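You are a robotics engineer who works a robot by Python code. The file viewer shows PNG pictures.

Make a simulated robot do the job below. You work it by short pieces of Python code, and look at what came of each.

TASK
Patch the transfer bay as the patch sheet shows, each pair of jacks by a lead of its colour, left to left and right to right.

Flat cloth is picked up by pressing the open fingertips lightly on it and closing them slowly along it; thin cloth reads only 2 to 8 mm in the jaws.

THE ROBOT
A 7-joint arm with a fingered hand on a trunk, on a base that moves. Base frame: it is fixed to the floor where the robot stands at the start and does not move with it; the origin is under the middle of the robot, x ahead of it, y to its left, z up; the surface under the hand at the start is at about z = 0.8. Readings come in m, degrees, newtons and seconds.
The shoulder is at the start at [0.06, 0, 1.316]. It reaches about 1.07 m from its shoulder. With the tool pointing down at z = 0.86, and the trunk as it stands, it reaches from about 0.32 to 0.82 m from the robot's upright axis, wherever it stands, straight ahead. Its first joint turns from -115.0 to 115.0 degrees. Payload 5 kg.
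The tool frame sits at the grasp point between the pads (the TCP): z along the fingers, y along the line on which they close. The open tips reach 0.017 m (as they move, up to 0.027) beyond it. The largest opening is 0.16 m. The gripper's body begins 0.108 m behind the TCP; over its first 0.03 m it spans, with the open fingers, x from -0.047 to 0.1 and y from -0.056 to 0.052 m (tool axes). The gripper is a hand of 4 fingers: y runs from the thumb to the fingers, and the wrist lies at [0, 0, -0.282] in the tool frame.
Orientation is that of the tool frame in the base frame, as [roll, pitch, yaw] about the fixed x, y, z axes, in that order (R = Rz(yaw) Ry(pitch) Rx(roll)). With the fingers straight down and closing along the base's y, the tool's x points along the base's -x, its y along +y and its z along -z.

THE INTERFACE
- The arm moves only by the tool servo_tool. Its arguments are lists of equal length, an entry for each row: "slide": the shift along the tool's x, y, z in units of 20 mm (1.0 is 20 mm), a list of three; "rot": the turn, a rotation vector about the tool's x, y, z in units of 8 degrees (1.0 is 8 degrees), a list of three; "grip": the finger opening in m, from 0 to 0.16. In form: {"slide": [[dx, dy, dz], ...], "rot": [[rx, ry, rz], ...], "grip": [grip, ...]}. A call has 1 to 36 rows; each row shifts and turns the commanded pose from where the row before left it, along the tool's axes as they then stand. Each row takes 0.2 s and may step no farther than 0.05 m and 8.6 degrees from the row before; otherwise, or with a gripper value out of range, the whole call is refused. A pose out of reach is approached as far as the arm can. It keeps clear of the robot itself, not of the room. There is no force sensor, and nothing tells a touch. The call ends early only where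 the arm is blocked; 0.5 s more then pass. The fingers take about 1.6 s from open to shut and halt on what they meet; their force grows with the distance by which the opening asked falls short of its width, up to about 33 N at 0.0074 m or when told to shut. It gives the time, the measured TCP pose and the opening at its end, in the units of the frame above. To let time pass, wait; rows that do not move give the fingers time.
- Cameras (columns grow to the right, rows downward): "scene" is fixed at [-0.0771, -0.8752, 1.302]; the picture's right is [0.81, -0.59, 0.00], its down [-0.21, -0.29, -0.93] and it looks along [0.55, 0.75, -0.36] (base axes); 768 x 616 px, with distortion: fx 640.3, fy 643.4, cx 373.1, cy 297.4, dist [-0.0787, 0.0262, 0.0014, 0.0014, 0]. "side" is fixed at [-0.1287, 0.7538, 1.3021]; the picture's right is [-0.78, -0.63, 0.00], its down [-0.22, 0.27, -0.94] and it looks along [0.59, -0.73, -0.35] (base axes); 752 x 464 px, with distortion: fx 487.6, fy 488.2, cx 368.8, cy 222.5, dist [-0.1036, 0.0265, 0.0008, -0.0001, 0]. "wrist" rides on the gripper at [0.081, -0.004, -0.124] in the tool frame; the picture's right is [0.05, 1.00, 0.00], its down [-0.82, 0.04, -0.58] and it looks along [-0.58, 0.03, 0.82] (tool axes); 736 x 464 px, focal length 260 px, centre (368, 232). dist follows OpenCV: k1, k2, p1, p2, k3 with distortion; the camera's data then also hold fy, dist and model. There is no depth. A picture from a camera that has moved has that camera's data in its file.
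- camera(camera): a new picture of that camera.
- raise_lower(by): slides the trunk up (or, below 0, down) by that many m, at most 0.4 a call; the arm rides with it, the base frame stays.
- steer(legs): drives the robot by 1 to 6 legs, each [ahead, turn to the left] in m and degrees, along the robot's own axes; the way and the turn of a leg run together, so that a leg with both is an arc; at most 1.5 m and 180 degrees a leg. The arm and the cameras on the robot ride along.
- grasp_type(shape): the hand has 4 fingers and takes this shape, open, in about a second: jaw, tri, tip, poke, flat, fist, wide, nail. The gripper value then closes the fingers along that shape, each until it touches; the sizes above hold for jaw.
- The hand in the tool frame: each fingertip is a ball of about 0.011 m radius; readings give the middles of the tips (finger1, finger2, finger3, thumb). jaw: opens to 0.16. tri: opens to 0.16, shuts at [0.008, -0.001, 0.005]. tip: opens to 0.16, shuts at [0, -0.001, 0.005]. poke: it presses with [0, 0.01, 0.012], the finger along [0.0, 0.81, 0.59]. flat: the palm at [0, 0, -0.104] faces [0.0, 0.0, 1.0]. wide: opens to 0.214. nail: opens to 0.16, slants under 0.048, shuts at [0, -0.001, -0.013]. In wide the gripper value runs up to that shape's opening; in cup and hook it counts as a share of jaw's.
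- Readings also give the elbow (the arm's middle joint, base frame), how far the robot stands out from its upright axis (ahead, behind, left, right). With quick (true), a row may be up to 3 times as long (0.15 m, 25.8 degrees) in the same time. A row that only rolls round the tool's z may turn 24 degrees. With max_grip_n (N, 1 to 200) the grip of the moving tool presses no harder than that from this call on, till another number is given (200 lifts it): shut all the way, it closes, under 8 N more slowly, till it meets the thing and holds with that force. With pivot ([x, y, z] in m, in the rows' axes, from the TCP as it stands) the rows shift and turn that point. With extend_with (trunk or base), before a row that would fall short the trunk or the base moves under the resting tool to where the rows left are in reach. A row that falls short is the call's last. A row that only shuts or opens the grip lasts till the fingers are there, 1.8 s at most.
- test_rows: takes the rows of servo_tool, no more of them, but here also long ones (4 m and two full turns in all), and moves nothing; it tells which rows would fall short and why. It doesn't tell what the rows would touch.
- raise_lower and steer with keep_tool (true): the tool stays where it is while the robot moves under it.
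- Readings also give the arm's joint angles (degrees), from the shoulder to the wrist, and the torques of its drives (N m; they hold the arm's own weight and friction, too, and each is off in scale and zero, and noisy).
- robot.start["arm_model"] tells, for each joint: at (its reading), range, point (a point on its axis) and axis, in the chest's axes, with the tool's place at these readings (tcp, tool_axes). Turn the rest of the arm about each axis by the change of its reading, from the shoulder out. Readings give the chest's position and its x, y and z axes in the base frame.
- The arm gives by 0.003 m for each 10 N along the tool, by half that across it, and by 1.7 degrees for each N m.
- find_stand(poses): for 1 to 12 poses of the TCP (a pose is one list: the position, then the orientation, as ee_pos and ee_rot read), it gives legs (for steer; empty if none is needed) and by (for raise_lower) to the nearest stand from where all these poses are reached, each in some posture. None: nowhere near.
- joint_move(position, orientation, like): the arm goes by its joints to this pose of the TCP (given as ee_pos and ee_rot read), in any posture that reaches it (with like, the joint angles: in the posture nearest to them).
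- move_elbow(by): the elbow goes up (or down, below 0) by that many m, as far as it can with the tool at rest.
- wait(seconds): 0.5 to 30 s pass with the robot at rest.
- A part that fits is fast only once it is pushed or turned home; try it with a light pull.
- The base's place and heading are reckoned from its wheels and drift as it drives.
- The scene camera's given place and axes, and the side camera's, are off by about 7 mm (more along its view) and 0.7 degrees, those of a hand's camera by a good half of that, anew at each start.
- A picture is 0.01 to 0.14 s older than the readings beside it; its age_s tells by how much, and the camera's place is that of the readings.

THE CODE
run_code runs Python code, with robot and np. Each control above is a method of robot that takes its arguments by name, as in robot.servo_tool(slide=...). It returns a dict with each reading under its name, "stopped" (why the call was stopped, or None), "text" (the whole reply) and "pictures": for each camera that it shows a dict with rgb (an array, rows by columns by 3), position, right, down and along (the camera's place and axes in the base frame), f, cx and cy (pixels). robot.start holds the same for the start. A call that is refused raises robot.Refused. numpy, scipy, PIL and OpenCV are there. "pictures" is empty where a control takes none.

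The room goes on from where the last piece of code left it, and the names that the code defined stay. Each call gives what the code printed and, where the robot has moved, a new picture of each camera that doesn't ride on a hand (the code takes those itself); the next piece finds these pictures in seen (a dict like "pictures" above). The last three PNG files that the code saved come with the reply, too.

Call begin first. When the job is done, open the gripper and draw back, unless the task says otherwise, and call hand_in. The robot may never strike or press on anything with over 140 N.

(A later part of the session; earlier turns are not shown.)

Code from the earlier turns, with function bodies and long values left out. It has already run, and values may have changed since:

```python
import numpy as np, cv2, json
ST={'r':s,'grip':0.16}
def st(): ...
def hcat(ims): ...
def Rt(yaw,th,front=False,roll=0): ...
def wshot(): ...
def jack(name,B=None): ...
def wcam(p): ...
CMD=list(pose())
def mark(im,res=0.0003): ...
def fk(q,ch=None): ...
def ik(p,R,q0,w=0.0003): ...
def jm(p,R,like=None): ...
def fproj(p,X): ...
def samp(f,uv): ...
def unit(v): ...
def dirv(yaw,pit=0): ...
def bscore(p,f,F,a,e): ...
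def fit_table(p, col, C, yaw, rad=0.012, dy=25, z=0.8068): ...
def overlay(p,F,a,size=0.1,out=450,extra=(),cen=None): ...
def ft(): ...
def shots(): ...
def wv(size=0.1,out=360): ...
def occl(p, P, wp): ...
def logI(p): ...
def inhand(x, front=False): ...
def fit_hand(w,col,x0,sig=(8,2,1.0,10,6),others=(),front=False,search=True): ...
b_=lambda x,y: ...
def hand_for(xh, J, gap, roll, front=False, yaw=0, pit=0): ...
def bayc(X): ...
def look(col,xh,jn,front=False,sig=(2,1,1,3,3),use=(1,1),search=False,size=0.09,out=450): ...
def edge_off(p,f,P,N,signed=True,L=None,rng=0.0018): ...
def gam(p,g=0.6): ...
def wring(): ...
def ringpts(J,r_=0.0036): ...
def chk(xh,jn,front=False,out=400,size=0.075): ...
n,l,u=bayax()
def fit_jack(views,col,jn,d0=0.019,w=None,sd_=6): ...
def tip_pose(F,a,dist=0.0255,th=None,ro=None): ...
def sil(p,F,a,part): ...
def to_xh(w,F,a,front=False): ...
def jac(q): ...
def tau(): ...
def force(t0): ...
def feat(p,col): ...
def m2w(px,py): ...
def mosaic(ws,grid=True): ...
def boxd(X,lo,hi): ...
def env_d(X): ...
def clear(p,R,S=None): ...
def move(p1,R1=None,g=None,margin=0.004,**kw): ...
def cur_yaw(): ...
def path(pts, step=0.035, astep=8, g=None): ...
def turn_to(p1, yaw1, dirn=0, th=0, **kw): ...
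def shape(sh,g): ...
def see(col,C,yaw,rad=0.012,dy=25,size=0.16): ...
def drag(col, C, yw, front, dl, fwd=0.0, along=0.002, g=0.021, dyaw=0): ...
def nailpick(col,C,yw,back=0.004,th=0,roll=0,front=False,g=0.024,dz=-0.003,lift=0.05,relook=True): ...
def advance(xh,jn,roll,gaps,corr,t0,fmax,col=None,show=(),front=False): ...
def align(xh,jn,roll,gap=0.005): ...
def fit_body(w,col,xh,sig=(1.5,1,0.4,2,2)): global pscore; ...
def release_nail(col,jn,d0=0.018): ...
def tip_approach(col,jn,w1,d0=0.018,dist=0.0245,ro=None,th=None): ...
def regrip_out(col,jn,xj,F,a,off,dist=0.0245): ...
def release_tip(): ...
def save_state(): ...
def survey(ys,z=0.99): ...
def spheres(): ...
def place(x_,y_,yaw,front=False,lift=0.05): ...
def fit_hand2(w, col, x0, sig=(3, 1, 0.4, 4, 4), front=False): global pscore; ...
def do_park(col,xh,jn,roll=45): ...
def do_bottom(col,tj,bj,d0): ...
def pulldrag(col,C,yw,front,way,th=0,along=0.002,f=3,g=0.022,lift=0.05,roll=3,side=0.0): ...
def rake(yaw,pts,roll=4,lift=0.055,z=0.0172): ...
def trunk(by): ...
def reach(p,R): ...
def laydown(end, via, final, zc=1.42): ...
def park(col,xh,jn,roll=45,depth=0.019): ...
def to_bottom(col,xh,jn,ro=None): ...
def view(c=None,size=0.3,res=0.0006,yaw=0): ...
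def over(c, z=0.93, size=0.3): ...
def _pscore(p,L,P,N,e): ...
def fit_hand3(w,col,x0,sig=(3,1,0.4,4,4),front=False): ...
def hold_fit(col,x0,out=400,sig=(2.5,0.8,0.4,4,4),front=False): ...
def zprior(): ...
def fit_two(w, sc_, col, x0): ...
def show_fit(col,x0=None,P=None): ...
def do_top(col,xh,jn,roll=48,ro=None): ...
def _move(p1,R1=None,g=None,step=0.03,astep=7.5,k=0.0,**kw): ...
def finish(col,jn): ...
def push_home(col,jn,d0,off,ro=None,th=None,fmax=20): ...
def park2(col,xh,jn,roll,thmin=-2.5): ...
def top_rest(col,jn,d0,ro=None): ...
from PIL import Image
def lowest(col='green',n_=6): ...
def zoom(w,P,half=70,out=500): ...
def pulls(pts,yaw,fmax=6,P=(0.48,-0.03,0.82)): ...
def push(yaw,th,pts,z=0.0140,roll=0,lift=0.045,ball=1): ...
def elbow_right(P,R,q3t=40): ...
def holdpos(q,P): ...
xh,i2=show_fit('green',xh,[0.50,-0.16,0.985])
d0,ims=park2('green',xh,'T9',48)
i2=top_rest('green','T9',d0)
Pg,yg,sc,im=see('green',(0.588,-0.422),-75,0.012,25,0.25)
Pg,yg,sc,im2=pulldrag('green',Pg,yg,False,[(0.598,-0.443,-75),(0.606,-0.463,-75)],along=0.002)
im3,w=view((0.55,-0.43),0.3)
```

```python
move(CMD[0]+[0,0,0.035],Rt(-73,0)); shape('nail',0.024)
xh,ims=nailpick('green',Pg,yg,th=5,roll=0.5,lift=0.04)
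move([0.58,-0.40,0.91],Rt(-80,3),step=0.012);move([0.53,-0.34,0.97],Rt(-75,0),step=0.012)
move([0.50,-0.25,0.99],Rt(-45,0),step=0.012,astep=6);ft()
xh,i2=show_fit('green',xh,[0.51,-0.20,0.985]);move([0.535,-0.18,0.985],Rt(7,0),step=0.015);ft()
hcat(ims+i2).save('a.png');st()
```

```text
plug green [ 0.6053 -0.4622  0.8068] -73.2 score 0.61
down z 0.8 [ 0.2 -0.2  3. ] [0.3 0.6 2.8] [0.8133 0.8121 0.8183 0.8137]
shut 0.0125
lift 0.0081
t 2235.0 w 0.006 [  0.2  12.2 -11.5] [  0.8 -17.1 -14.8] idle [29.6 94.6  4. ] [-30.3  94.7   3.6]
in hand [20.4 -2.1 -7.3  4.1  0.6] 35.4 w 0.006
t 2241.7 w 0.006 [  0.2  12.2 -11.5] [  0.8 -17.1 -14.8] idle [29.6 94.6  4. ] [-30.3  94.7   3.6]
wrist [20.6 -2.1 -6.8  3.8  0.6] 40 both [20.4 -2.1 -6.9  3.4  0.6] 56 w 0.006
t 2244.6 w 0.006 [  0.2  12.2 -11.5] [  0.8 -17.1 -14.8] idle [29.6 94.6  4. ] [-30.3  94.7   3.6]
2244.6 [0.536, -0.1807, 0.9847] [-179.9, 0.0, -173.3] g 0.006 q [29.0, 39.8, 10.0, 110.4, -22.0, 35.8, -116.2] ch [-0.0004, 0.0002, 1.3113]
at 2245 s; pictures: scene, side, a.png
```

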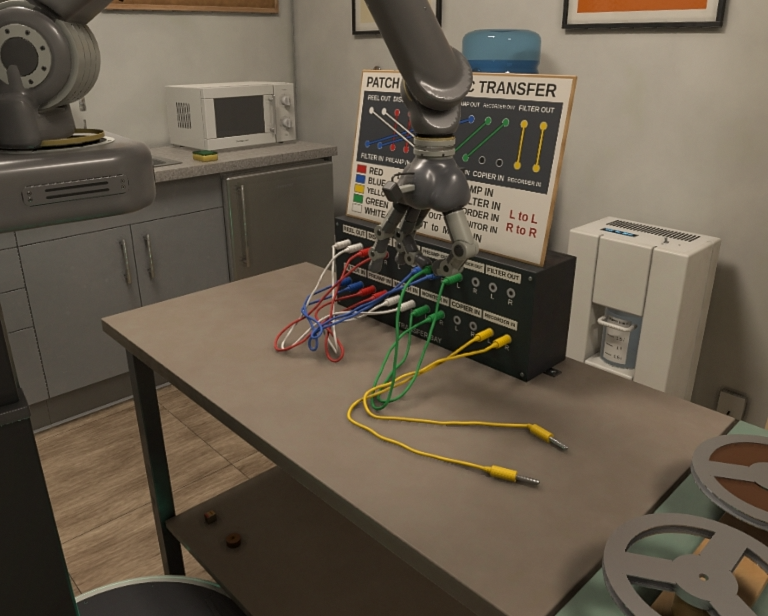

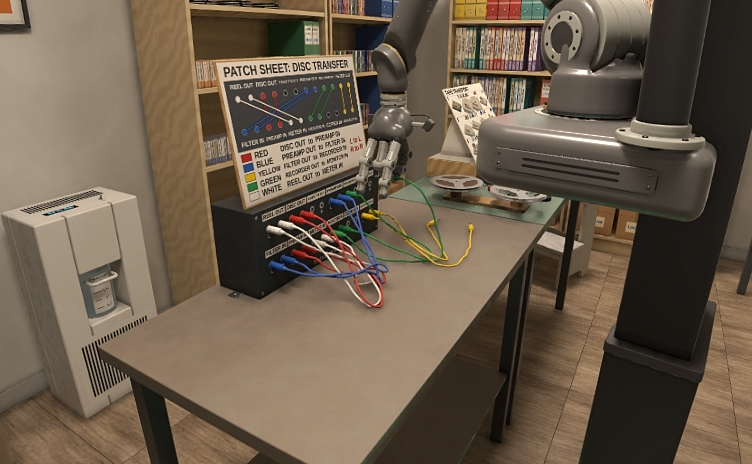

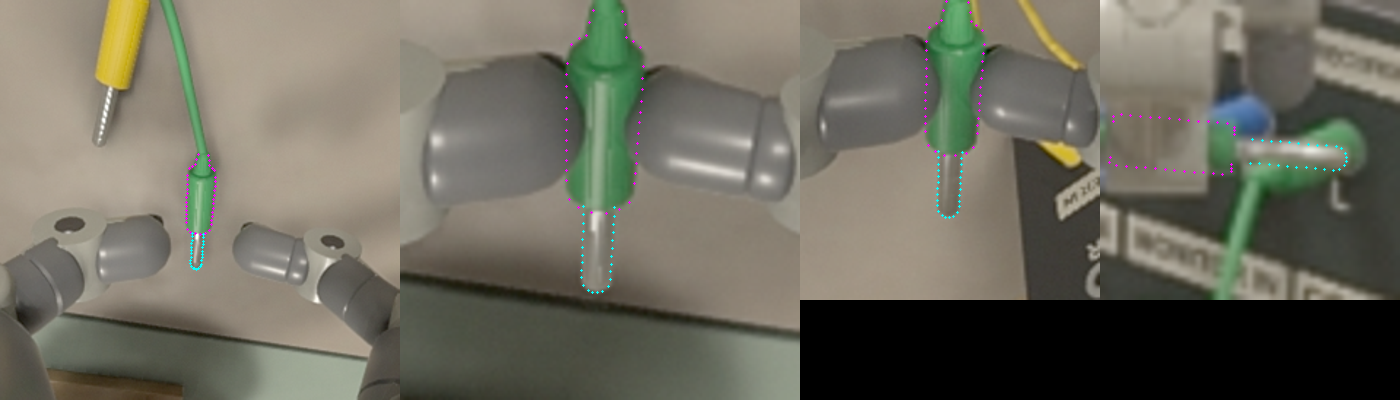

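```python
elbow_right(CMD[0].copy(),CMD[1].copy(),36)
x,im=hold_fit('green',xh)
assert np.abs(x-xh)[[0,1]].max()<1.5 and abs(x[3]-xh[3])<2.5
d0,ims=park2('green',xh,'T10',48);print(d0)
hcat(ims).save('a.png');st()
i2=top_rest('green','T10',d0)
hcat(i2).save('b.png')
```

```text
jm [1.2 0.  0.6] [0.2978 0.0366 0.    ] [42.7, 42.6, 26.6, 110.4, -42.2, 40.1, -102.7]
jm [ 0.9 -0.9  0.2] [0.2978 0.0366 0.    ] [47.7, 44.8, 32.9, 110.3, -50.3, 42.7, -98.0]
in hand [17.8 -1.8 -6.9  1.4  1.5] 33.4 w 0.0038
Traceback (most recent call last):
  File "code163", line 3, in <module>
    assert np.abs(x-xh)[[0,1]].max()<1.5 and abs(x[3]-xh[3])<2.5
           ^^^^^^^^^^^^^^^^^^^^^^^^^^^^^^^^^^^^^^^^^^^^^^^^^^^^^
AssertionError
at 2247 s; pictures: scene, side
```

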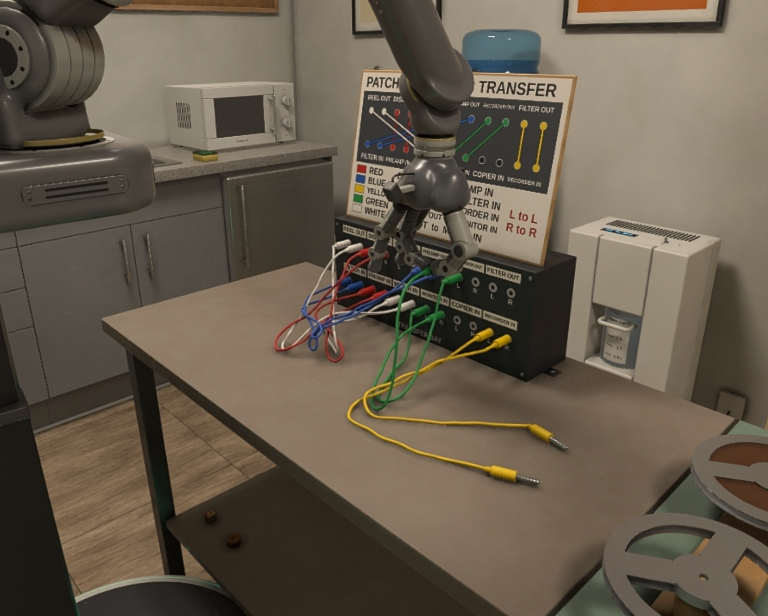

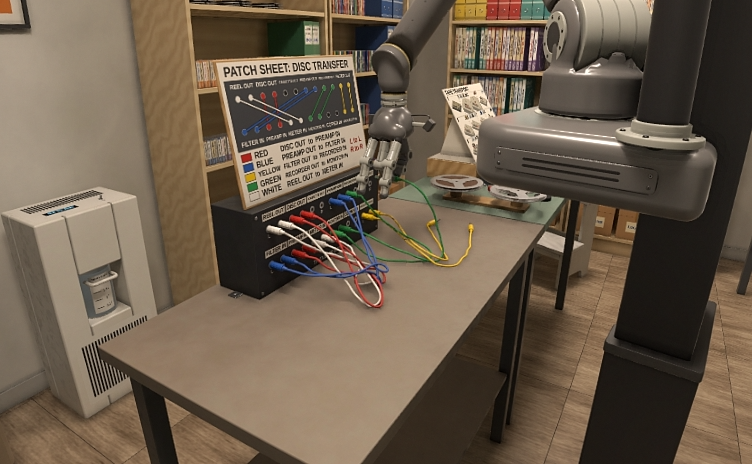

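```python
xh[3]=0;xh[4]=1.2
xh,i2=show_fit('green',xh,[0.51,-0.24,0.985]);move([0.535,-0.18,0.985],Rt(7,0),step=0.015);ft()
x,im=hold_fit('green',xh,300)
hcat(i2+[im]).save('a.png');st()
```

```text
wrist [21.7 -1.7 -3.1  1.2  0.9] 42 both [20.5 -1.8 -4.4  1.4  0.8] 61 w 0.0038
t 2250.5 w 0.004 [ -0.1  11.6 -12.7] [  0.5 -17.1 -13.2] idle [29.6 94.6  4. ] [-29.2  93.5   5.1]
in hand [19.3 -2.2 -4.4 -1.9  0.4] 34.8 w 0.004
2250.5 [0.5366, -0.1804, 0.9859] [179.8, 0.1, -173.0] g 0.004 q [47.2, 44.5, 32.4, 110.4, -49.8, 42.3, -97.8] ch [0.0001, -0.0006, 1.3124]
at 2250 s; pictures: scene, side, a.png
```

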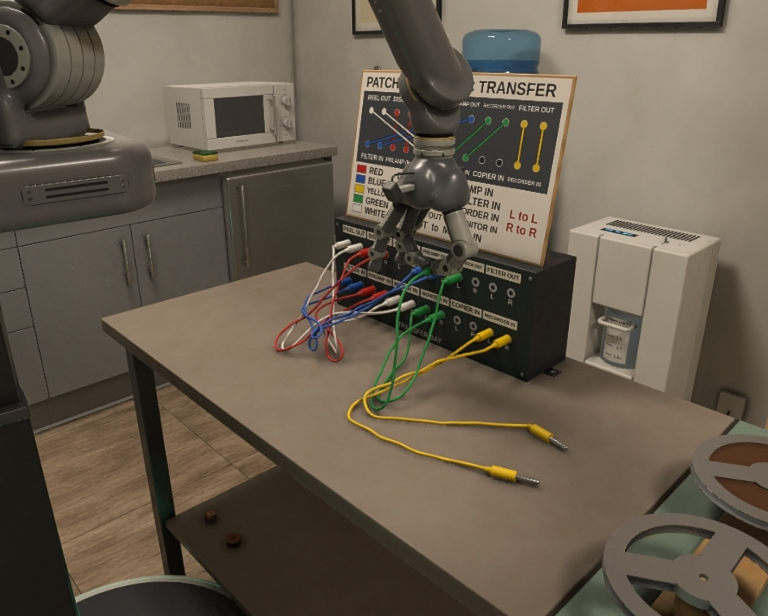

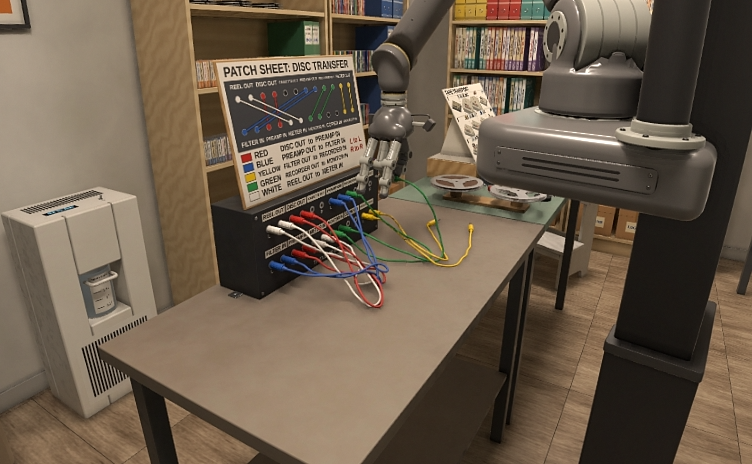

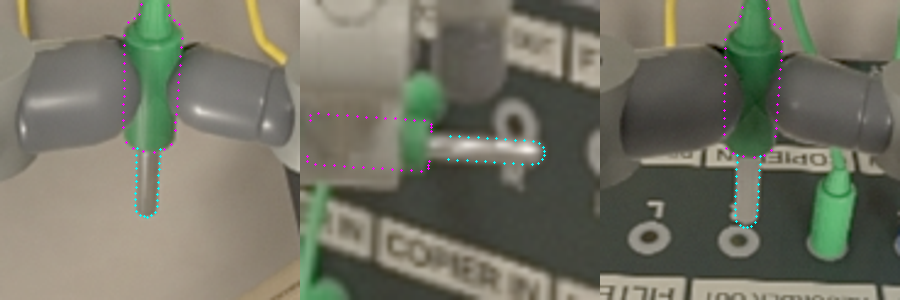

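```python
for it in range(3):
    xh,i2=show_fit('green',x,[0.51,-0.24,0.985]);f0=np.array(ST['r']['fingertips'])[[1,3]];move([0.535,-0.18,0.985],Rt(7,0),step=0.01,astep=4);ft()
    x,im=hold_fit('green',xh,300)
    if np.abs(np.array(ST['r']['fingertips'])[[1,3]]-f0).max()<0.0002 and abs(x[3]-xh[3])<2: break
hcat(i2+[im]).save('a.png');st()
```

```text
wrist [20.7 -2.2 -3.4  0.4  0.4] 43 both [21.3 -2.2 -3.   0.3  0.4] 61 w 0.004
t 2255.4 w 0.004 [ -0.1  11.6 -12.7] [  0.5 -17.1 -13.2] idle [29.6 94.6  4. ] [-29.2  93.5   5.1]
in hand [20.2 -2.3 -3.  -2.8  0.3] 36.9 w 0.004
wrist [20.7 -2.2 -3.4 -0.1  0.2] 43 both [20.6 -2.2 -3.8 -0.1  0.3] 61 w 0.004
t 2260.5 w 0.0038 [ -0.1  11.3 -11. ] [  0.5 -17.1 -13.2] idle [29.6 94.6  4. ] [-29.2  93.5   5.1]
in hand [19.8 -2.2 -3.7 -2.6  0.4] 36.9 w 0.0038
wrist [20.9 -2.2 -3.  -0.3  0.1] 43 both [20.1 -2.2 -3.8 -0.4  0.2] 61 w 0.0038
t 2265.5 w 0.0038 [ -0.1  11.3 -11. ] [  0.5 -17.1 -13.2] idle [29.6 94.6  4. ] [-29.2  93.5   5.1]
in hand [19.4 -2.3 -3.8 -4.   0.2] 37.3 w 0.0038
2265.5 [0.5356, -0.1798, 0.9854] [-179.9, 0.0, -173.1] g 0.0038 q [48.0, 44.8, 33.3, 110.5, -51.4, 42.6, -96.9] ch [0.0003, -0.0005, 1.3123]
at 2265 s; pictures: scene, side, a.png
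```

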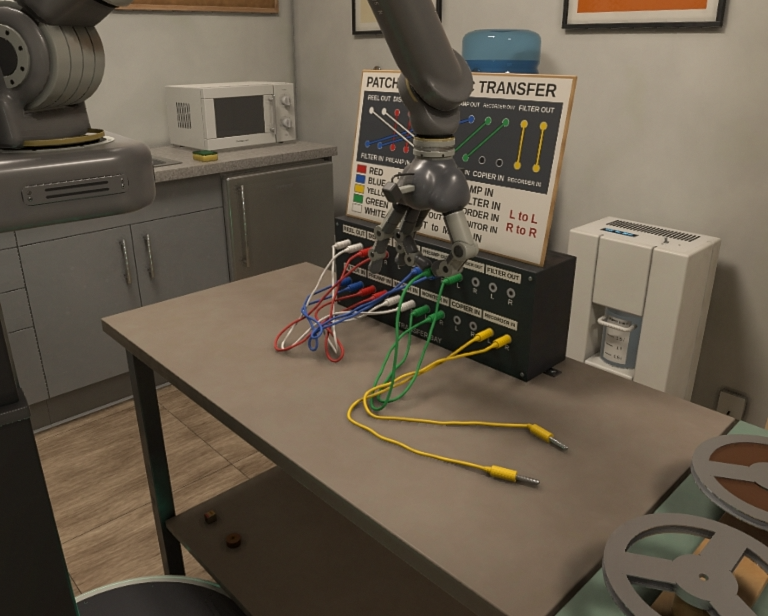

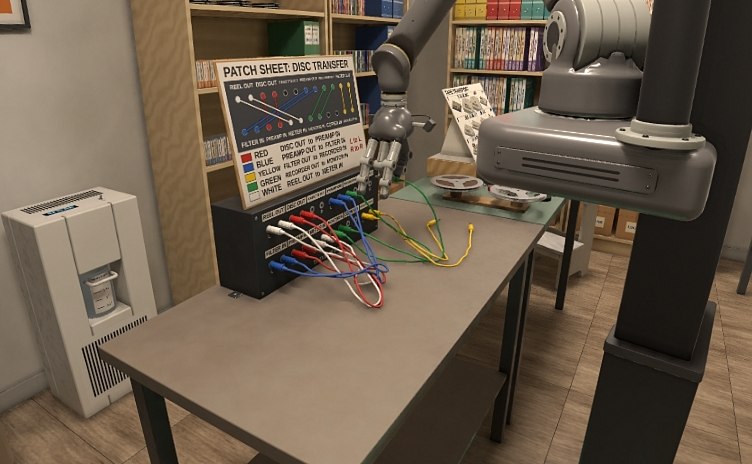

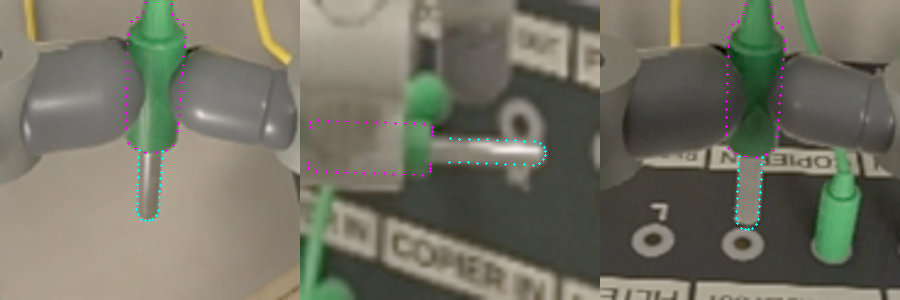

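```python
xh=np.array([20.2,-2.2,-3.6,-0.8,0.2])
d0,ims=park2('green',xh,'T10',48);print(d0)
hcat(ims).save('a.png');st()
i2=top_rest('green','T10',d0)
hcat(i2).save('b.png')
```

```text
nr 0 tip [-5.3  1.1 -0.2] dir [ 0.1 -0.1] err [-0.6  0.1  0.3] w 0.0038 [1.01, -29.56, 10.27, -2.93, 1.4, 1.27, 0.04]
1: tip [ 1.2 -0.  -0.8] F [ 1.  1. -1.] | 4: tip [ 4.2  0.2 -2.2] F [-0.  2.  0.] | 7: tip [ 6.  -0.4 -0.6] F [-0.  2. -0.] | 10: tip [10.  -0.6 -0.5] F [-1.  3. -0.] | 15: tip [14.   1.  -1.5] F [-2.  2.  0.] | 20: tip [17.5 -0.1 -0.6] F [-7.  3.  0.]
0.017480040986656294
2274.5 [0.6111, -0.1705, 0.9433] [132.1, -0.7, -172.5] g 0.0038 q [54.4, 83.3, 44.8, 59.6, -38.3, 93.9, -152.0] ch [-0.0018, 0.0011, 1.3124]
parked [18.3  0.3  1.1] 40 off [-0.1  0.6 -0.4] 0
26: [-50.5  -0.    0. ] F [-11.   0.  -1.] w 6.3 | 32: [-44.3  -1.1   0.5] F [-11.   1.  -1.] w 6.9 | 37: [-40.4  -0.7   0.5] F [-11.   1.  -3.] w 6.3 | 40: [-39.   -0.7   0.2] F [-17.   1.  -5.] w 7.3 | 42: [-39.3  -1.    0.4] F [-21.   1.  -2.] w 8.1
HOME? T10 [29.6 -1.  -0.5] 17
2300.1 [0.5623, -0.1987, 1.0147] [169.2, 24.8, -177.7] g 0.0214 q [69.1, 45.5, 42.2, 118.1, -21.6, 16.1, -121.6] ch [0.0009, 0.0005, 1.3146]
at 2300 s; pictures: scene, side, a.png, b.png
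```

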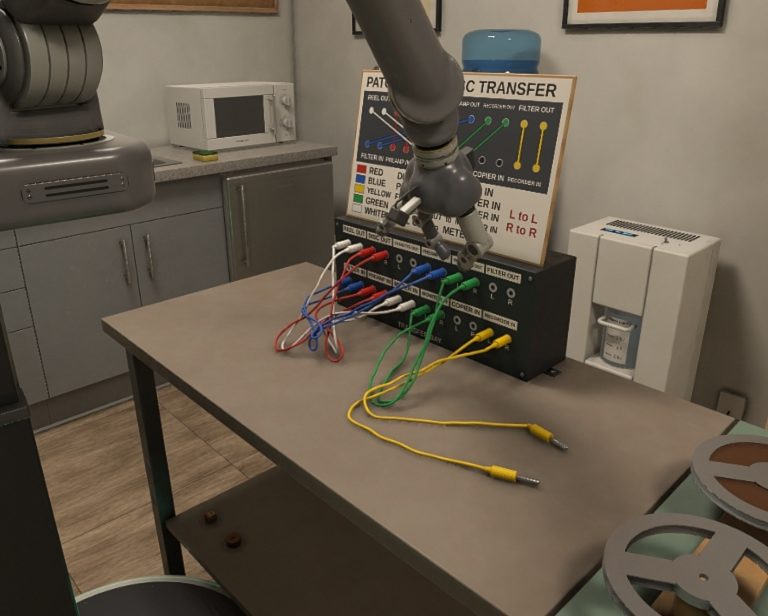

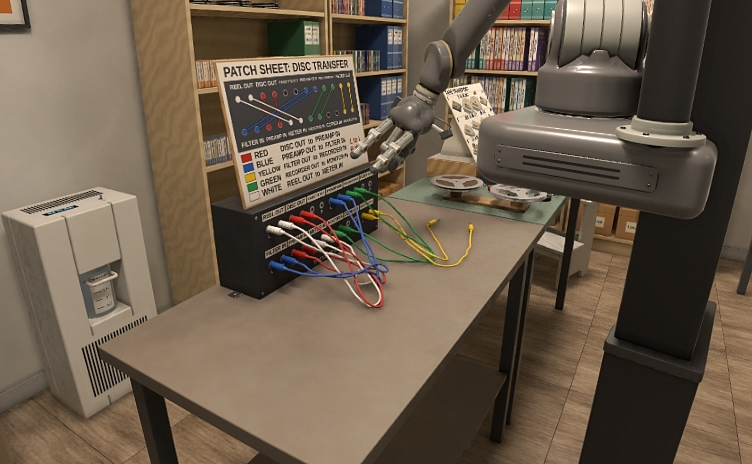

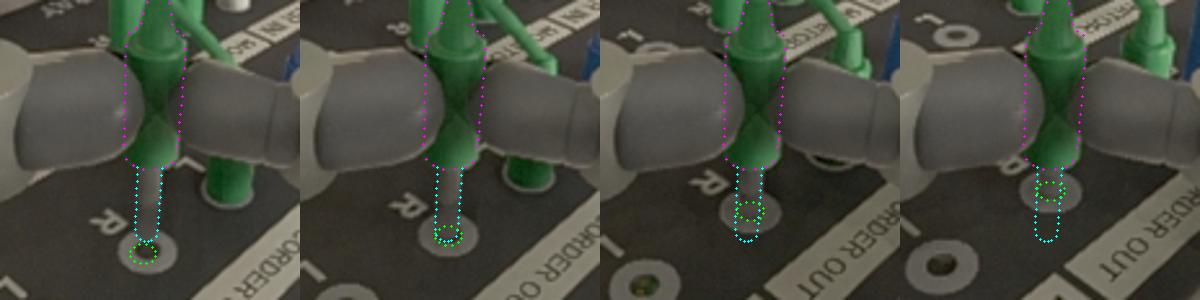

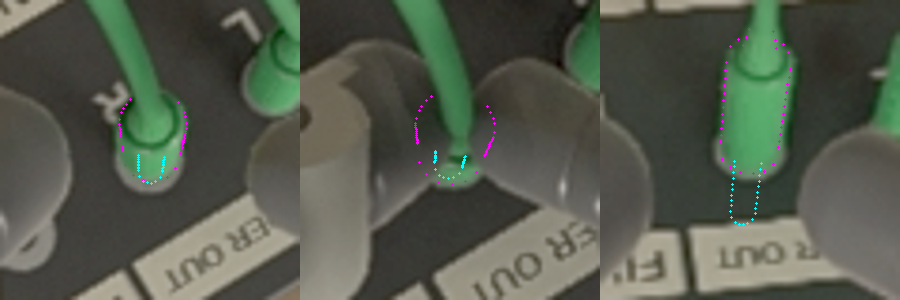

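```python
move([0.49,-0.23,1.03],Rt(7,0));move([0.50,-0.38,0.99],Rt(-25,0));move([0.54,-0.41,0.91],Rt(-88,0),g=0.022);move([0.552,-0.408,0.87],Rt(-88,0))
Py2,y2,sc,im=see('yellow',(0.552,-0.403),-90,0.012,25,0.25);assert sc>0.4
Py2,y2,sc,im2=pulldrag('yellow',Py2,y2,False,[(0.568,-0.432,-80),(0.585,-0.46,-75)],along=0.002)
move([0.50,-0.44,0.92],Rt(-62,0),g=0.16)
im3,w=view((0.52,-0.43),0.3)
Py1,y1,sc,im4=see('yellow',(0.442,-0.436),-60,0.012,25,0.25)
hcat([im,im2,im3,im4]).save('a.png');st()
```

```text
plug yellow [ 0.5518 -0.404   0.8068] -91.0 score 0.57
down [ 1.7  0.8 -0.3] [0.  0.  0.1]
w 0.0056 [1.8 0.7 0.1]
w 0.0053 [-0.4 -0.4 -0.8] [-0.5  0.6 -0.2]
w 0.0053 [ 0.1 -0.2 -0.3] [ 0.2  0.  -0.8]
plug yellow [ 0.5835 -0.4568  0.8068] -74.6 score 0.57
plug yellow [ 0.4428 -0.436   0.8068] -61.3 score 0.53
2315.8 [0.501, -0.4418, 0.9207] [179.9, 0.0, 118.2] g 0.1589 q [49.3, 58.1, 6.2, 83.9, -19.9, 44.6, -79.4] ch [0.0002, -0.0005, 1.313]
at 2316 s; pictures: scene, side, a.png
```

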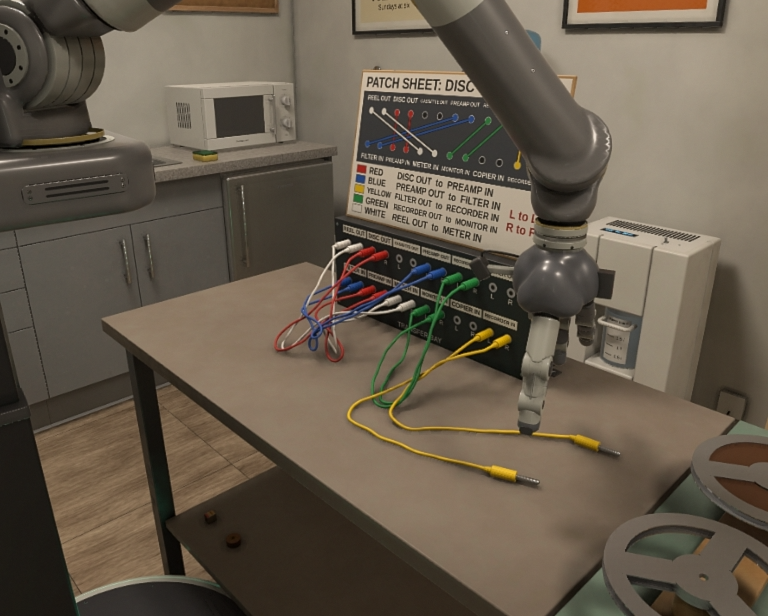

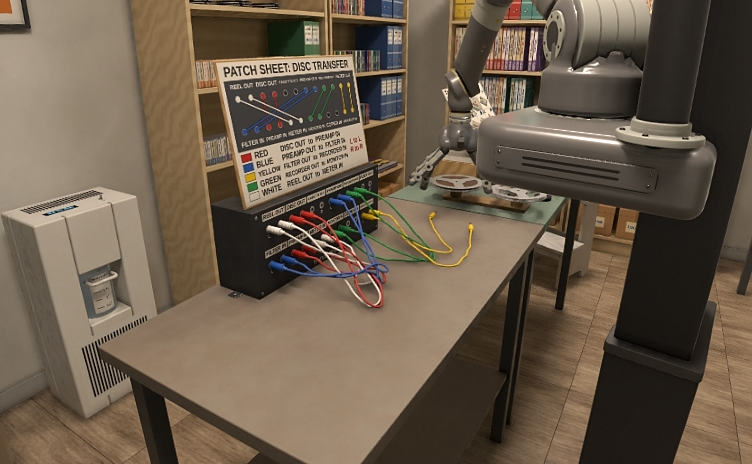

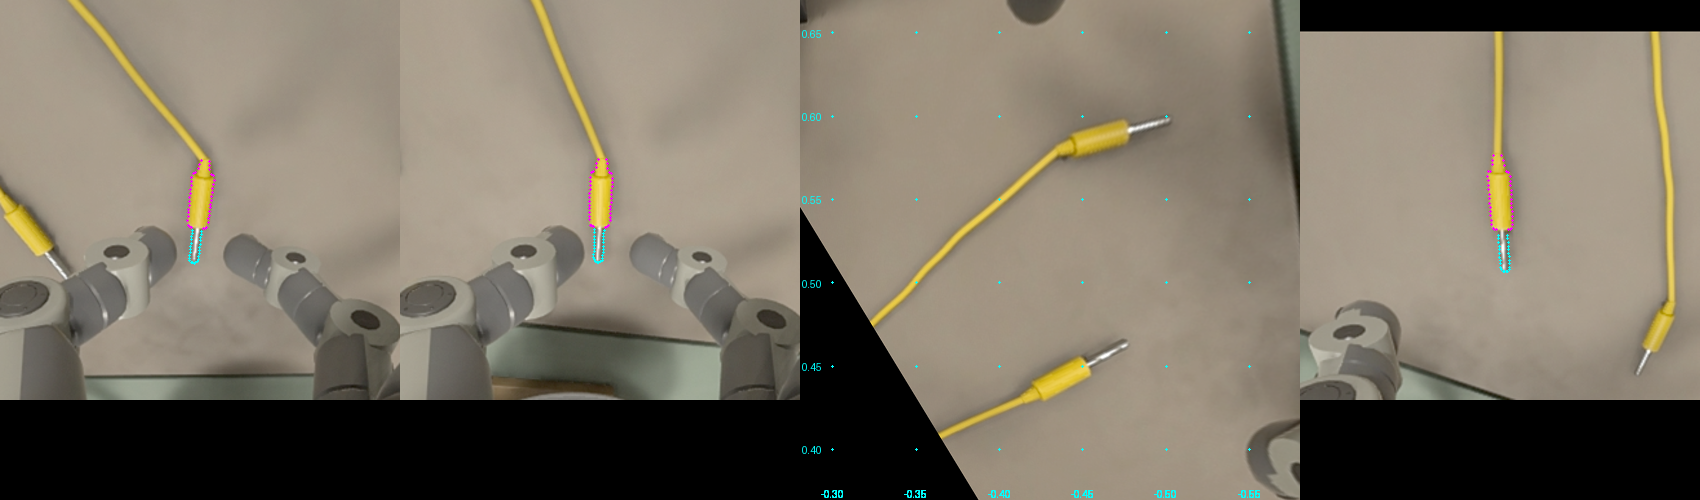

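```python
move([0.445,-0.435,0.90],Rt(-61,0));shape('nail',0.024)
xh,ims=nailpick('yellow',Py1,y1,th=5,roll=1.0,lift=0.04)
move([0.45,-0.41,0.91],Rt(-61,3),step=0.012);move([0.48,-0.33,0.985],Rt(-45,0),step=0.012);move([0.51,-0.24,0.99],Rt(-20,0),step=0.012,astep=6);ft()
elbow_right(CMD[0].copy(),CMD[1].copy(),46);ft()
xh[3]=1
xh,i2=show_fit('yellow',xh,[0.51,-0.27,0.985]);move([0.54,-0.21,0.985],Rt(7,0),step=0.012,astep=5);ft()
hcat(ims+i2).save('a.png');st()
```

```text
plug yellow [ 0.4417 -0.4363  0.8068] -61.2 score 0.59
down z 0.799 [ 1.8 -0.1  2. ] [-1.3  1.1  5.1] [0.8142 0.8117 0.8192 0.8131]
shut 0.014
lift 0.0083
t 2327.3 w 0.0059 [ -0.2  12.2 -12. ] [  0.5 -18.5 -14.2] idle [29.9 96.7  3.5] [-29.6  95.8   4.6]
in hand [19.7 -2.5 -7.3  5.1 -0.7] 30.2 w 0.0059
t 2333.5 w 0.0059 [ -0.2  12.2 -12. ] [  0.  -17.1 -14.5] idle [29.9 96.7  3.5] [-29.6  95.8   4.6]
jm [ 0.4 -0.7 -1. ] [ 0.0939 -0.0343 -0.1   ] [53.1, 43.6, 30.6, 110.0, -47.0, 42.3, -80.3]
jm [ 0.4 -0.2 -0.9] [ 0.0939 -0.0343 -0.1   ] [60.5, 47.5, 40.3, 110.0, -59.2, 47.4, -73.9]
t 2336.1 w 0.0059 [  0.1  10.9 -12.2] [  0.  -17.1 -14.5] idle [29.9 96.7  3.5] [-29.6  95.8   4.6]
wrist [19.9 -2.5 -6.6  3.9 -0.4] 41 both [20.3 -2.5 -6.2  3.5 -0.4] 59 w 0.0059
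t 2340.0 w 0.0058 [  0.1  10.9 -12.2] [  0.  -17.1 -14.5] idle [29.9 96.7  3.5] [-29.6  95.8   4.6]
2340.0 [0.5401, -0.2088, 0.9844] [-180.0, 0.0, -172.9] g 0.0058 q [57.6, 51.0, 43.4, 107.3, -64.3, 50.6, -95.4] ch [-0.0007, -0.0008, 1.3133]
at 2340 s; pictures: scene, side, a.png
```

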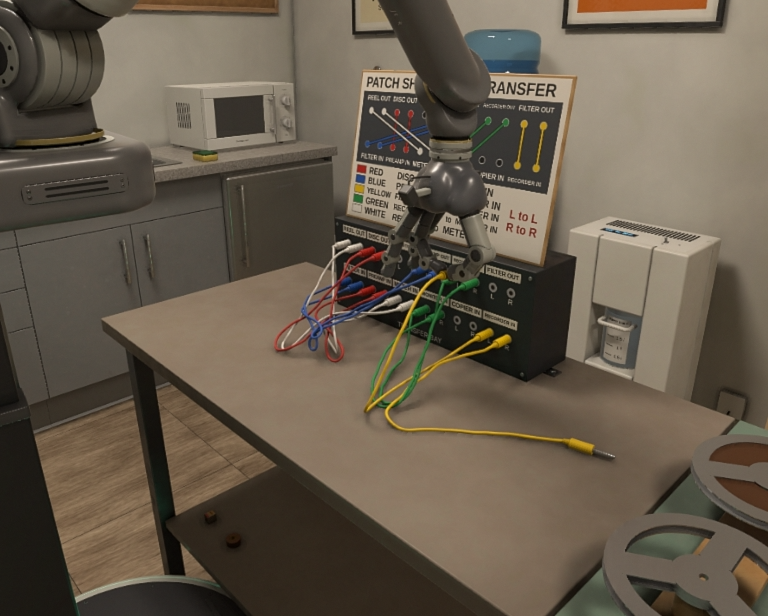

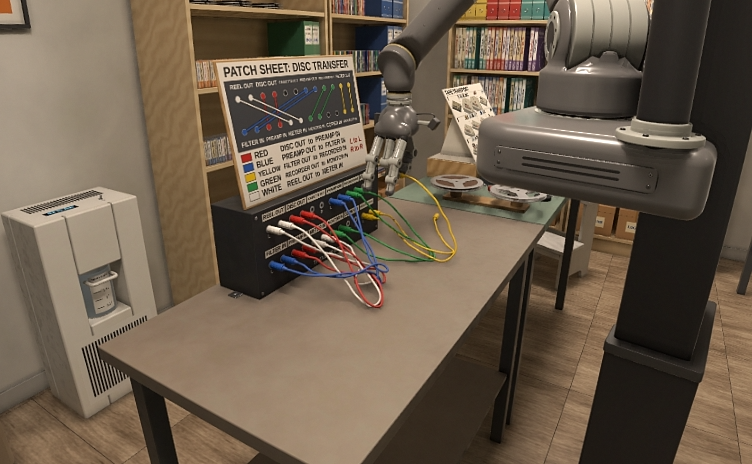

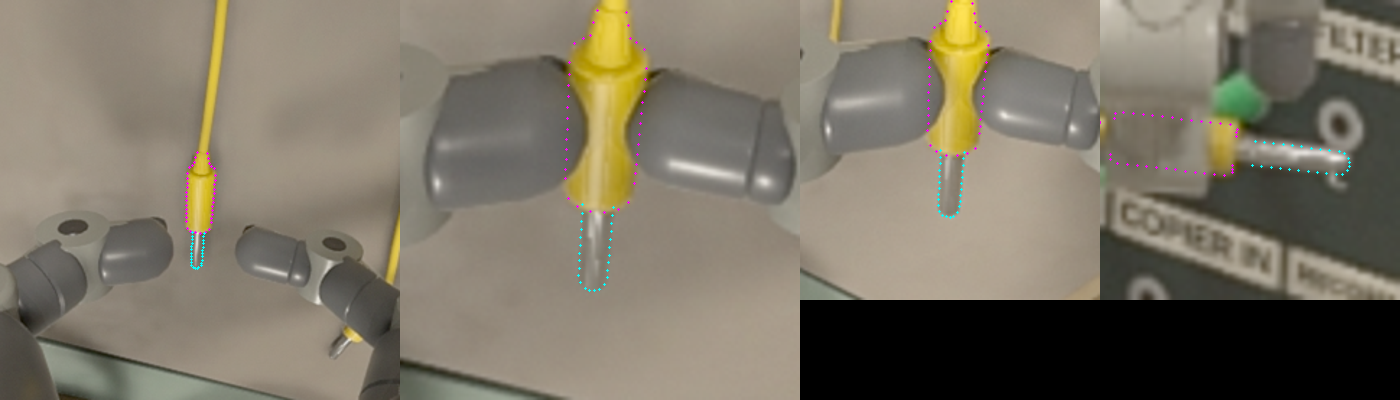

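```python
d0,ims=park2('yellow',xh,'T11',48);print(d0)
hcat(ims).save('a.png');st()
i2=top_rest('yellow','T11',d0)
hcat(i2).save('b.png')
```

```text
nr 5 tip [-4.2  0.2 -1.1] dir [-0.  -0.2] err [ 0.8 -1.   0.5] w 0.0058 [0.62, -28.92, 10.55, -2.58, 1.44, 1.42, 0.04]
1: tip [ 1.9  0.1 -0.5] F [-1.  1. -0.] | 4: tip [4.4 0.  0. ] F [-0.  1. -0.] | 7: tip [ 7.9 -0.2  0.3] F [-0.  1. -1.] | 10: tip [10.9  0.2  0.7] F [-0.  1. -1.] | 15: tip [14.7 -0.2  0.4] F [-4.  1. -1.] | 20: tip [18.8 -0.4  0.1] F [-5.  0. -1.]
0.018813234059413545
2348.9 [0.6171, -0.2044, 0.9424] [132.0, 2.3, -175.5] g 0.0055 q [59.2, 87.2, 52.3, 57.0, -45.7, 94.8, -151.2] ch [-0.001, -0.001, 1.3128]
parked [18.1  0.5 -0.4] 40 off [-0.3  0.4 -0.1] 0
26: [-50.9  -1.5  -1.1] F [-12.   1.  -1.] w 7.4 | 32: [-43.9  -1.8   0.7] F [-11.   1.  -1.] w 6.6 | 37: [-40.3  -2.    0.9] F [-15.   1.  -1.] w 6.5 | 40: [-39.8  -2.2   0.8] F [-20.   2.  -2.] w 6.3 | 42: [-40.   -1.4   1.1] F [-23.   2.  -1.] w 6.8
HOME? T11 [28.4  1.1 -0.3] 17
2372.2 [0.5673, -0.236, 1.0145] [169.3, 24.6, -177.5] g 0.0201 q [75.0, 50.5, 47.4, 113.5, -36.0, 22.3, -115.8] ch [0.0005, 0.0008, 1.3145]
at 2372 s; pictures: scene, side, a.png, b.png
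```

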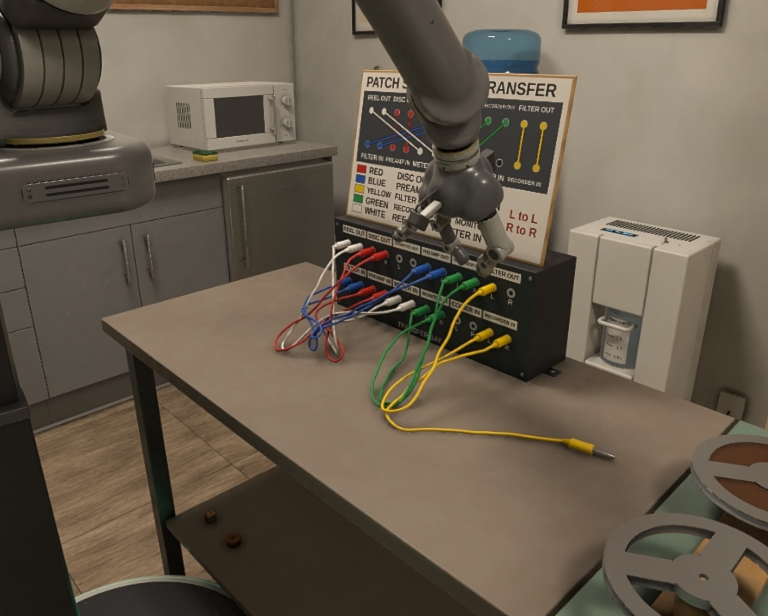

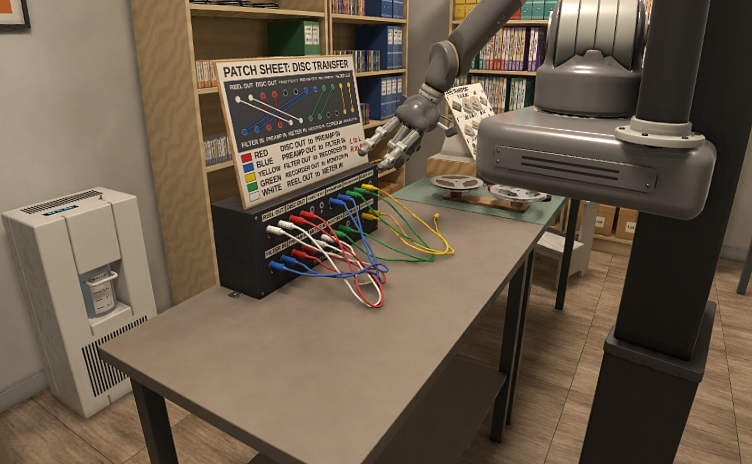

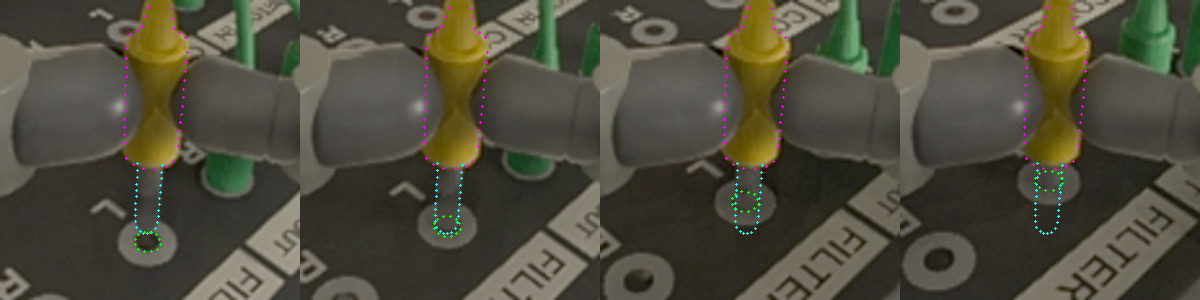

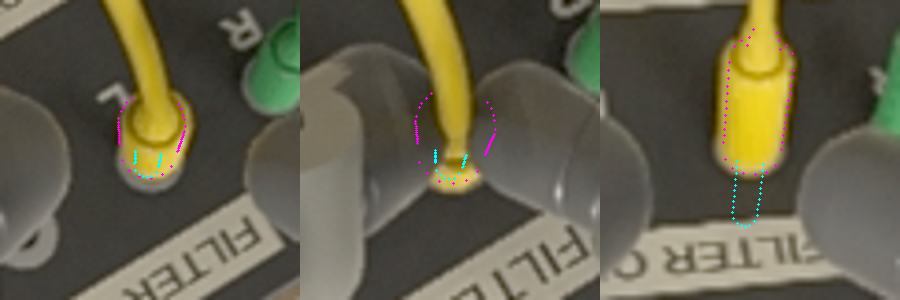

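```python
move([0.50,-0.26,1.03],Rt(7,0));move([0.52,-0.42,0.99],Rt(-30,0));move([0.57,-0.455,0.91],Rt(-75,0));shape('nail',0.024)
move([0.583,-0.457,0.87],Rt(-75,3))
Py2,y2,sc,im=see('yellow',Py2,y2,0.015,25,0.25);assert sc>0.4
xh,ims=nailpick('yellow',Py2,y2,th=5,roll=0.5,lift=0.04)
move([0.56,-0.42,0.91],Rt(-75,3),step=0.012);move([0.53,-0.36,0.985],Rt(-55,0),step=0.012);move([0.52,-0.28,0.995],Rt(-25,0),step=0.012,astep=6);ft()
elbow_right(CMD[0].copy(),CMD[1].copy(),56);ft()
xh[3]=2
xh,i2=show_fit('yellow',xh,[0.52,-0.30,0.985]);move([0.545,-0.25,0.985],Rt(7,0),step=0.012,astep=5);ft()
hcat(ims+i2).save('a.png');st()
```

```text
plug yellow [ 0.5713 -0.4578  0.8068] -70.6 score 0.58
plug yellow [ 0.5709 -0.4582  0.8068] -70.9 score 0.6
down z 0.7977 [-0.7  0.1  0.7] [ 0.1 -0.8 -0.1] [0.8112 0.8099 0.8157 0.8114]
shut 0.0125
lift 0.0087
t 2388.5 w 0.0066 [  0.3  11.8 -12.5] [ -0.6 -16.5 -14.5] idle [30.1 94.9  3.4] [-30.2  94.3   4.3]
in hand [21.4 -2.  -7.4  6.1  0. ] 35.5 w 0.0066
t 2394.5 w 0.0066 [  0.3  11.8 -12.5] [ -0.6 -16.5 -14.5] idle [30.1 94.9  3.4] [-30.2  94.3   4.3]
jm [ 0.4 -0.7 -0.1] [-0.1329 -0.0483 -0.1001] [64.3, 50.9, 43.0, 104.6, -62.7, 52.4, -73.7]
jm [-0.1 -0.7  0. ] [0.0844 0.1813 0.1   ] [69.6, 55.7, 51.0, 104.2, -72.4, 58.8, -71.1]
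t 2396.6 w 0.0064 [  0.3  11.8 -12.5] [ -0.6 -16.5 -14.5] idle [30.7 94.1  3.3] [-30.3  93.6   4.8]
wrist [20.9 -1.8 -7.5  6.6 -0. ] 40 both [20.9 -1.8 -7.5  6.6 -0. ] 60 w 0.0064
t 2400.5 w 0.0064 [  0.3  11.8 -12.5] [ -0.6 -16.5 -14.5] idle [30.7 94.1  3.3] [-30.3  93.6   4.8]
2400.5 [0.5457, -0.25, 0.9841] [-179.8, -0.3, -172.9] g 0.0064 q [66.2, 58.8, 52.9, 102.9, -76.8, 60.8, -97.9] ch [0.001, -0.0009, 1.3136]
at 2401 s; pictures: scene, side, a.png
```

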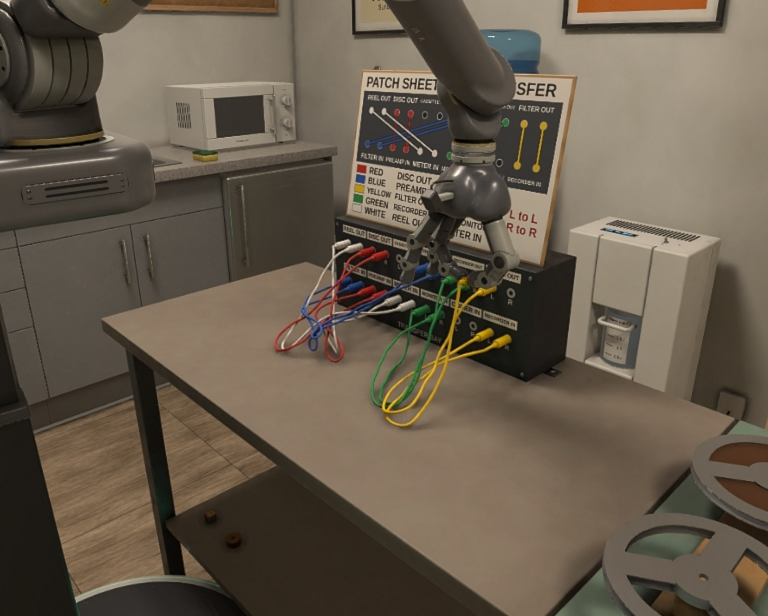

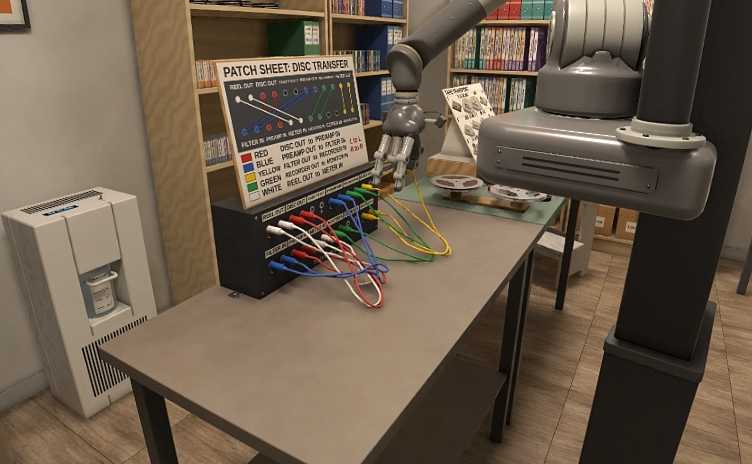

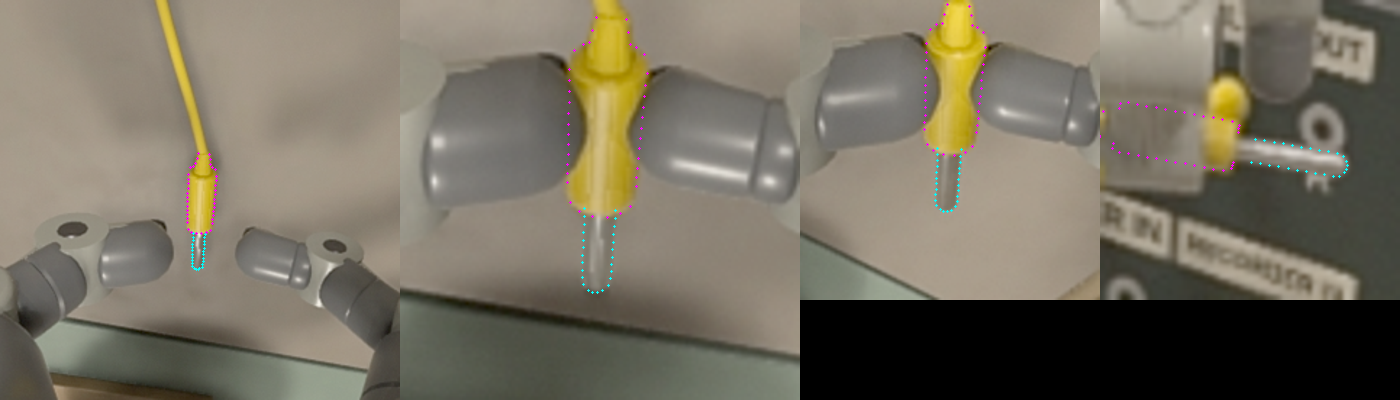

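```python
d0,ims=park2('yellow',xh,'T12',48);print(d0)
hcat(ims).save('a.png');st()
i2=top_rest('yellow','T12',d0)
hcat(i2).save('b.png')
```

```text
nr 4 tip [-3.3  1.  -1. ] dir [ 0.  -0.2] err [ 1.5  0.  -0.1] w 0.0063 [1.49, -30.15, 11.91, -1.59, 1.59, 1.27, 0.16]
1: tip [ 1.9 -1.5  1.1] F [ 0. -0.  0.] | 4: tip [5.  0.4 0.1] F [ 0. -0.  1.] | 7: tip [ 7.3 -0.1 -0.2] F [ 1. -0.  0.] | 10: tip [ 9.1 -0.4  1. ] F [ 0.  0. -0.] | 15: tip [14.5 -0.1 -0.3] F [-2.  0. -0.] | 20: tip [18.2  1.   0.5] F [-4. -0. -0.]
0.018206046537135843
2409.6 [0.6195, -0.2382, 0.9409] [131.5, 4.5, -177.8] g 0.0063 q [61.8, 91.3, 58.7, 51.5, -53.1, 99.1, -153.0] ch [-0.0016, -0.0003, 1.3098]
parked [15.8  0.4 -2.7] 38 off [0.1 0.1 0.1] 0
26: [-50.7  -2.4  -0.8] F [-9.  1. -1.] w 5.4 | 32: [-43.3  -2.1  -0.1] F [-9.  1.  0.] w 5.9 | 37: [-39.4  -2.2  -0.4] F [-10.   1.  -0.] w 5.4 | 40: [-38.9  -1.2  -0.6] F [-15.   2.  -1.] w 6.2 | 42: [-38.8  -1.1  -0.2] F [-18.   2.  -1.] w 6.8 | 44: [-38.5  -1.2   0.2] F [-23.   2.  -1.] w 7.4
HOME? T12 [28.1  1.2 -0.5] 17
2434.0 [0.5741, -0.2708, 1.0141] [169.0, 24.8, -177.4] g 0.0215 q [83.1, 59.1, 57.4, 108.4, -54.3, 33.4, -110.7] ch [0.0002, -0.0, 1.3069]
at 2434 s; pictures: scene, side, a.png, b.png
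```

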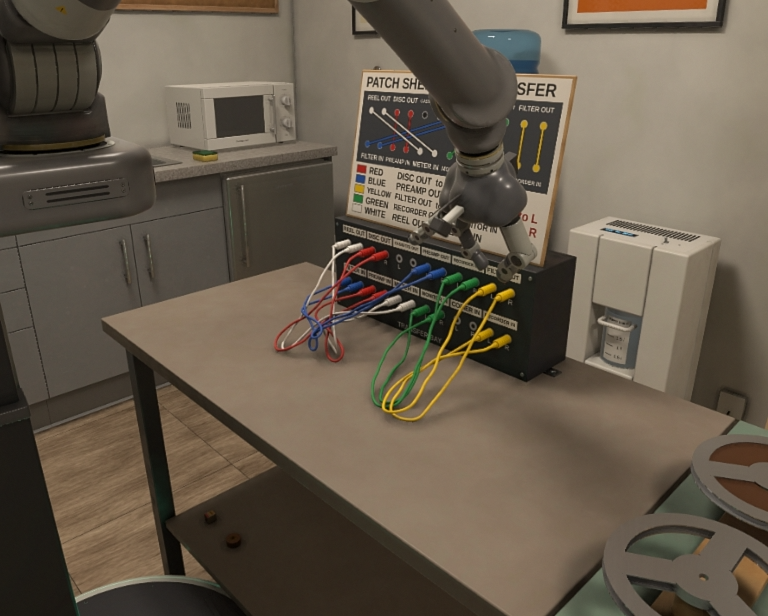

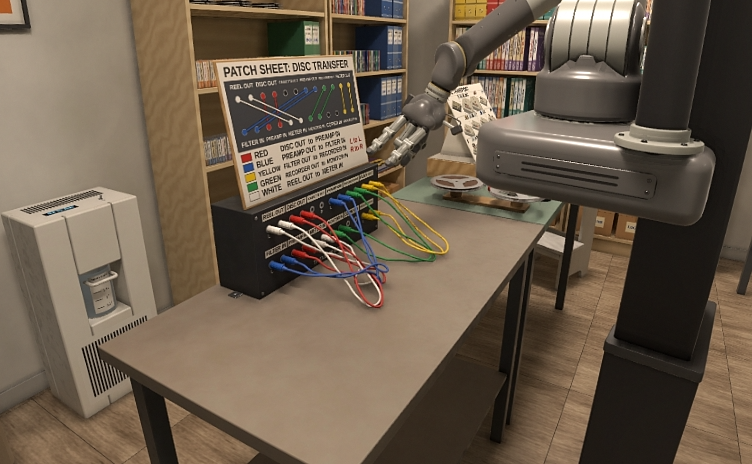

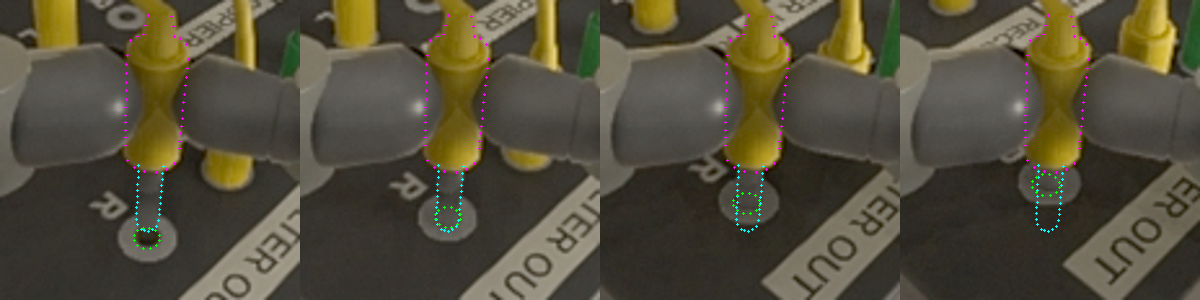

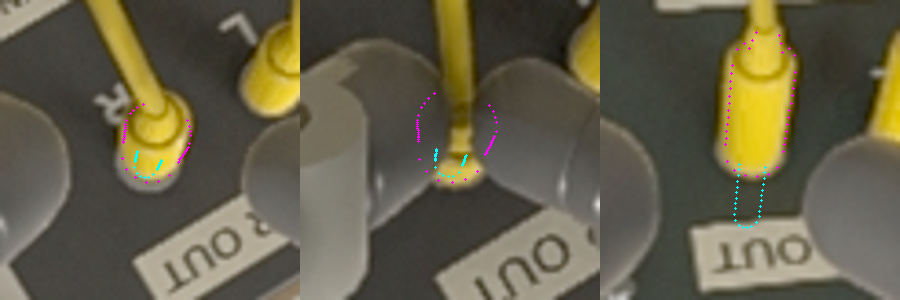

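```python
move([0.47,-0.27,1.04],Rt(7,0),g=0.16)
turn_to([0.45,-0.2,1.03],187,-1,astep=8)
chkw=[]
for c in (11.5,9.5,7.5,5.5,3.5,1.5):
    Jm=jack('T1')+(jack('T12')-jack('T1'))*(c-1)/11;Pc=Jm-n*0.108;Pc[2]=1.0
    move(Pc,Rt(187,0),step=0.02,k=0.3);chkw.append(wcam(wshot()))
st()
hcat([Image.fromarray(gam(chkw[1])['rgb']),Image.fromarray(gam(chkw[4])['rgb'])]).save('a.png')
```

```text
2448.9 [0.4997, 0.121, 0.9999] [-180.0, 0.1, 7.0] g 0.1593 q [-5.3, 33.8, 11.5, 120.2, -21.9, 31.6, 102.3] ch [0.0009, -0.0007, 1.3139]
at 2449 s; pictures: scene, side, a.png
```

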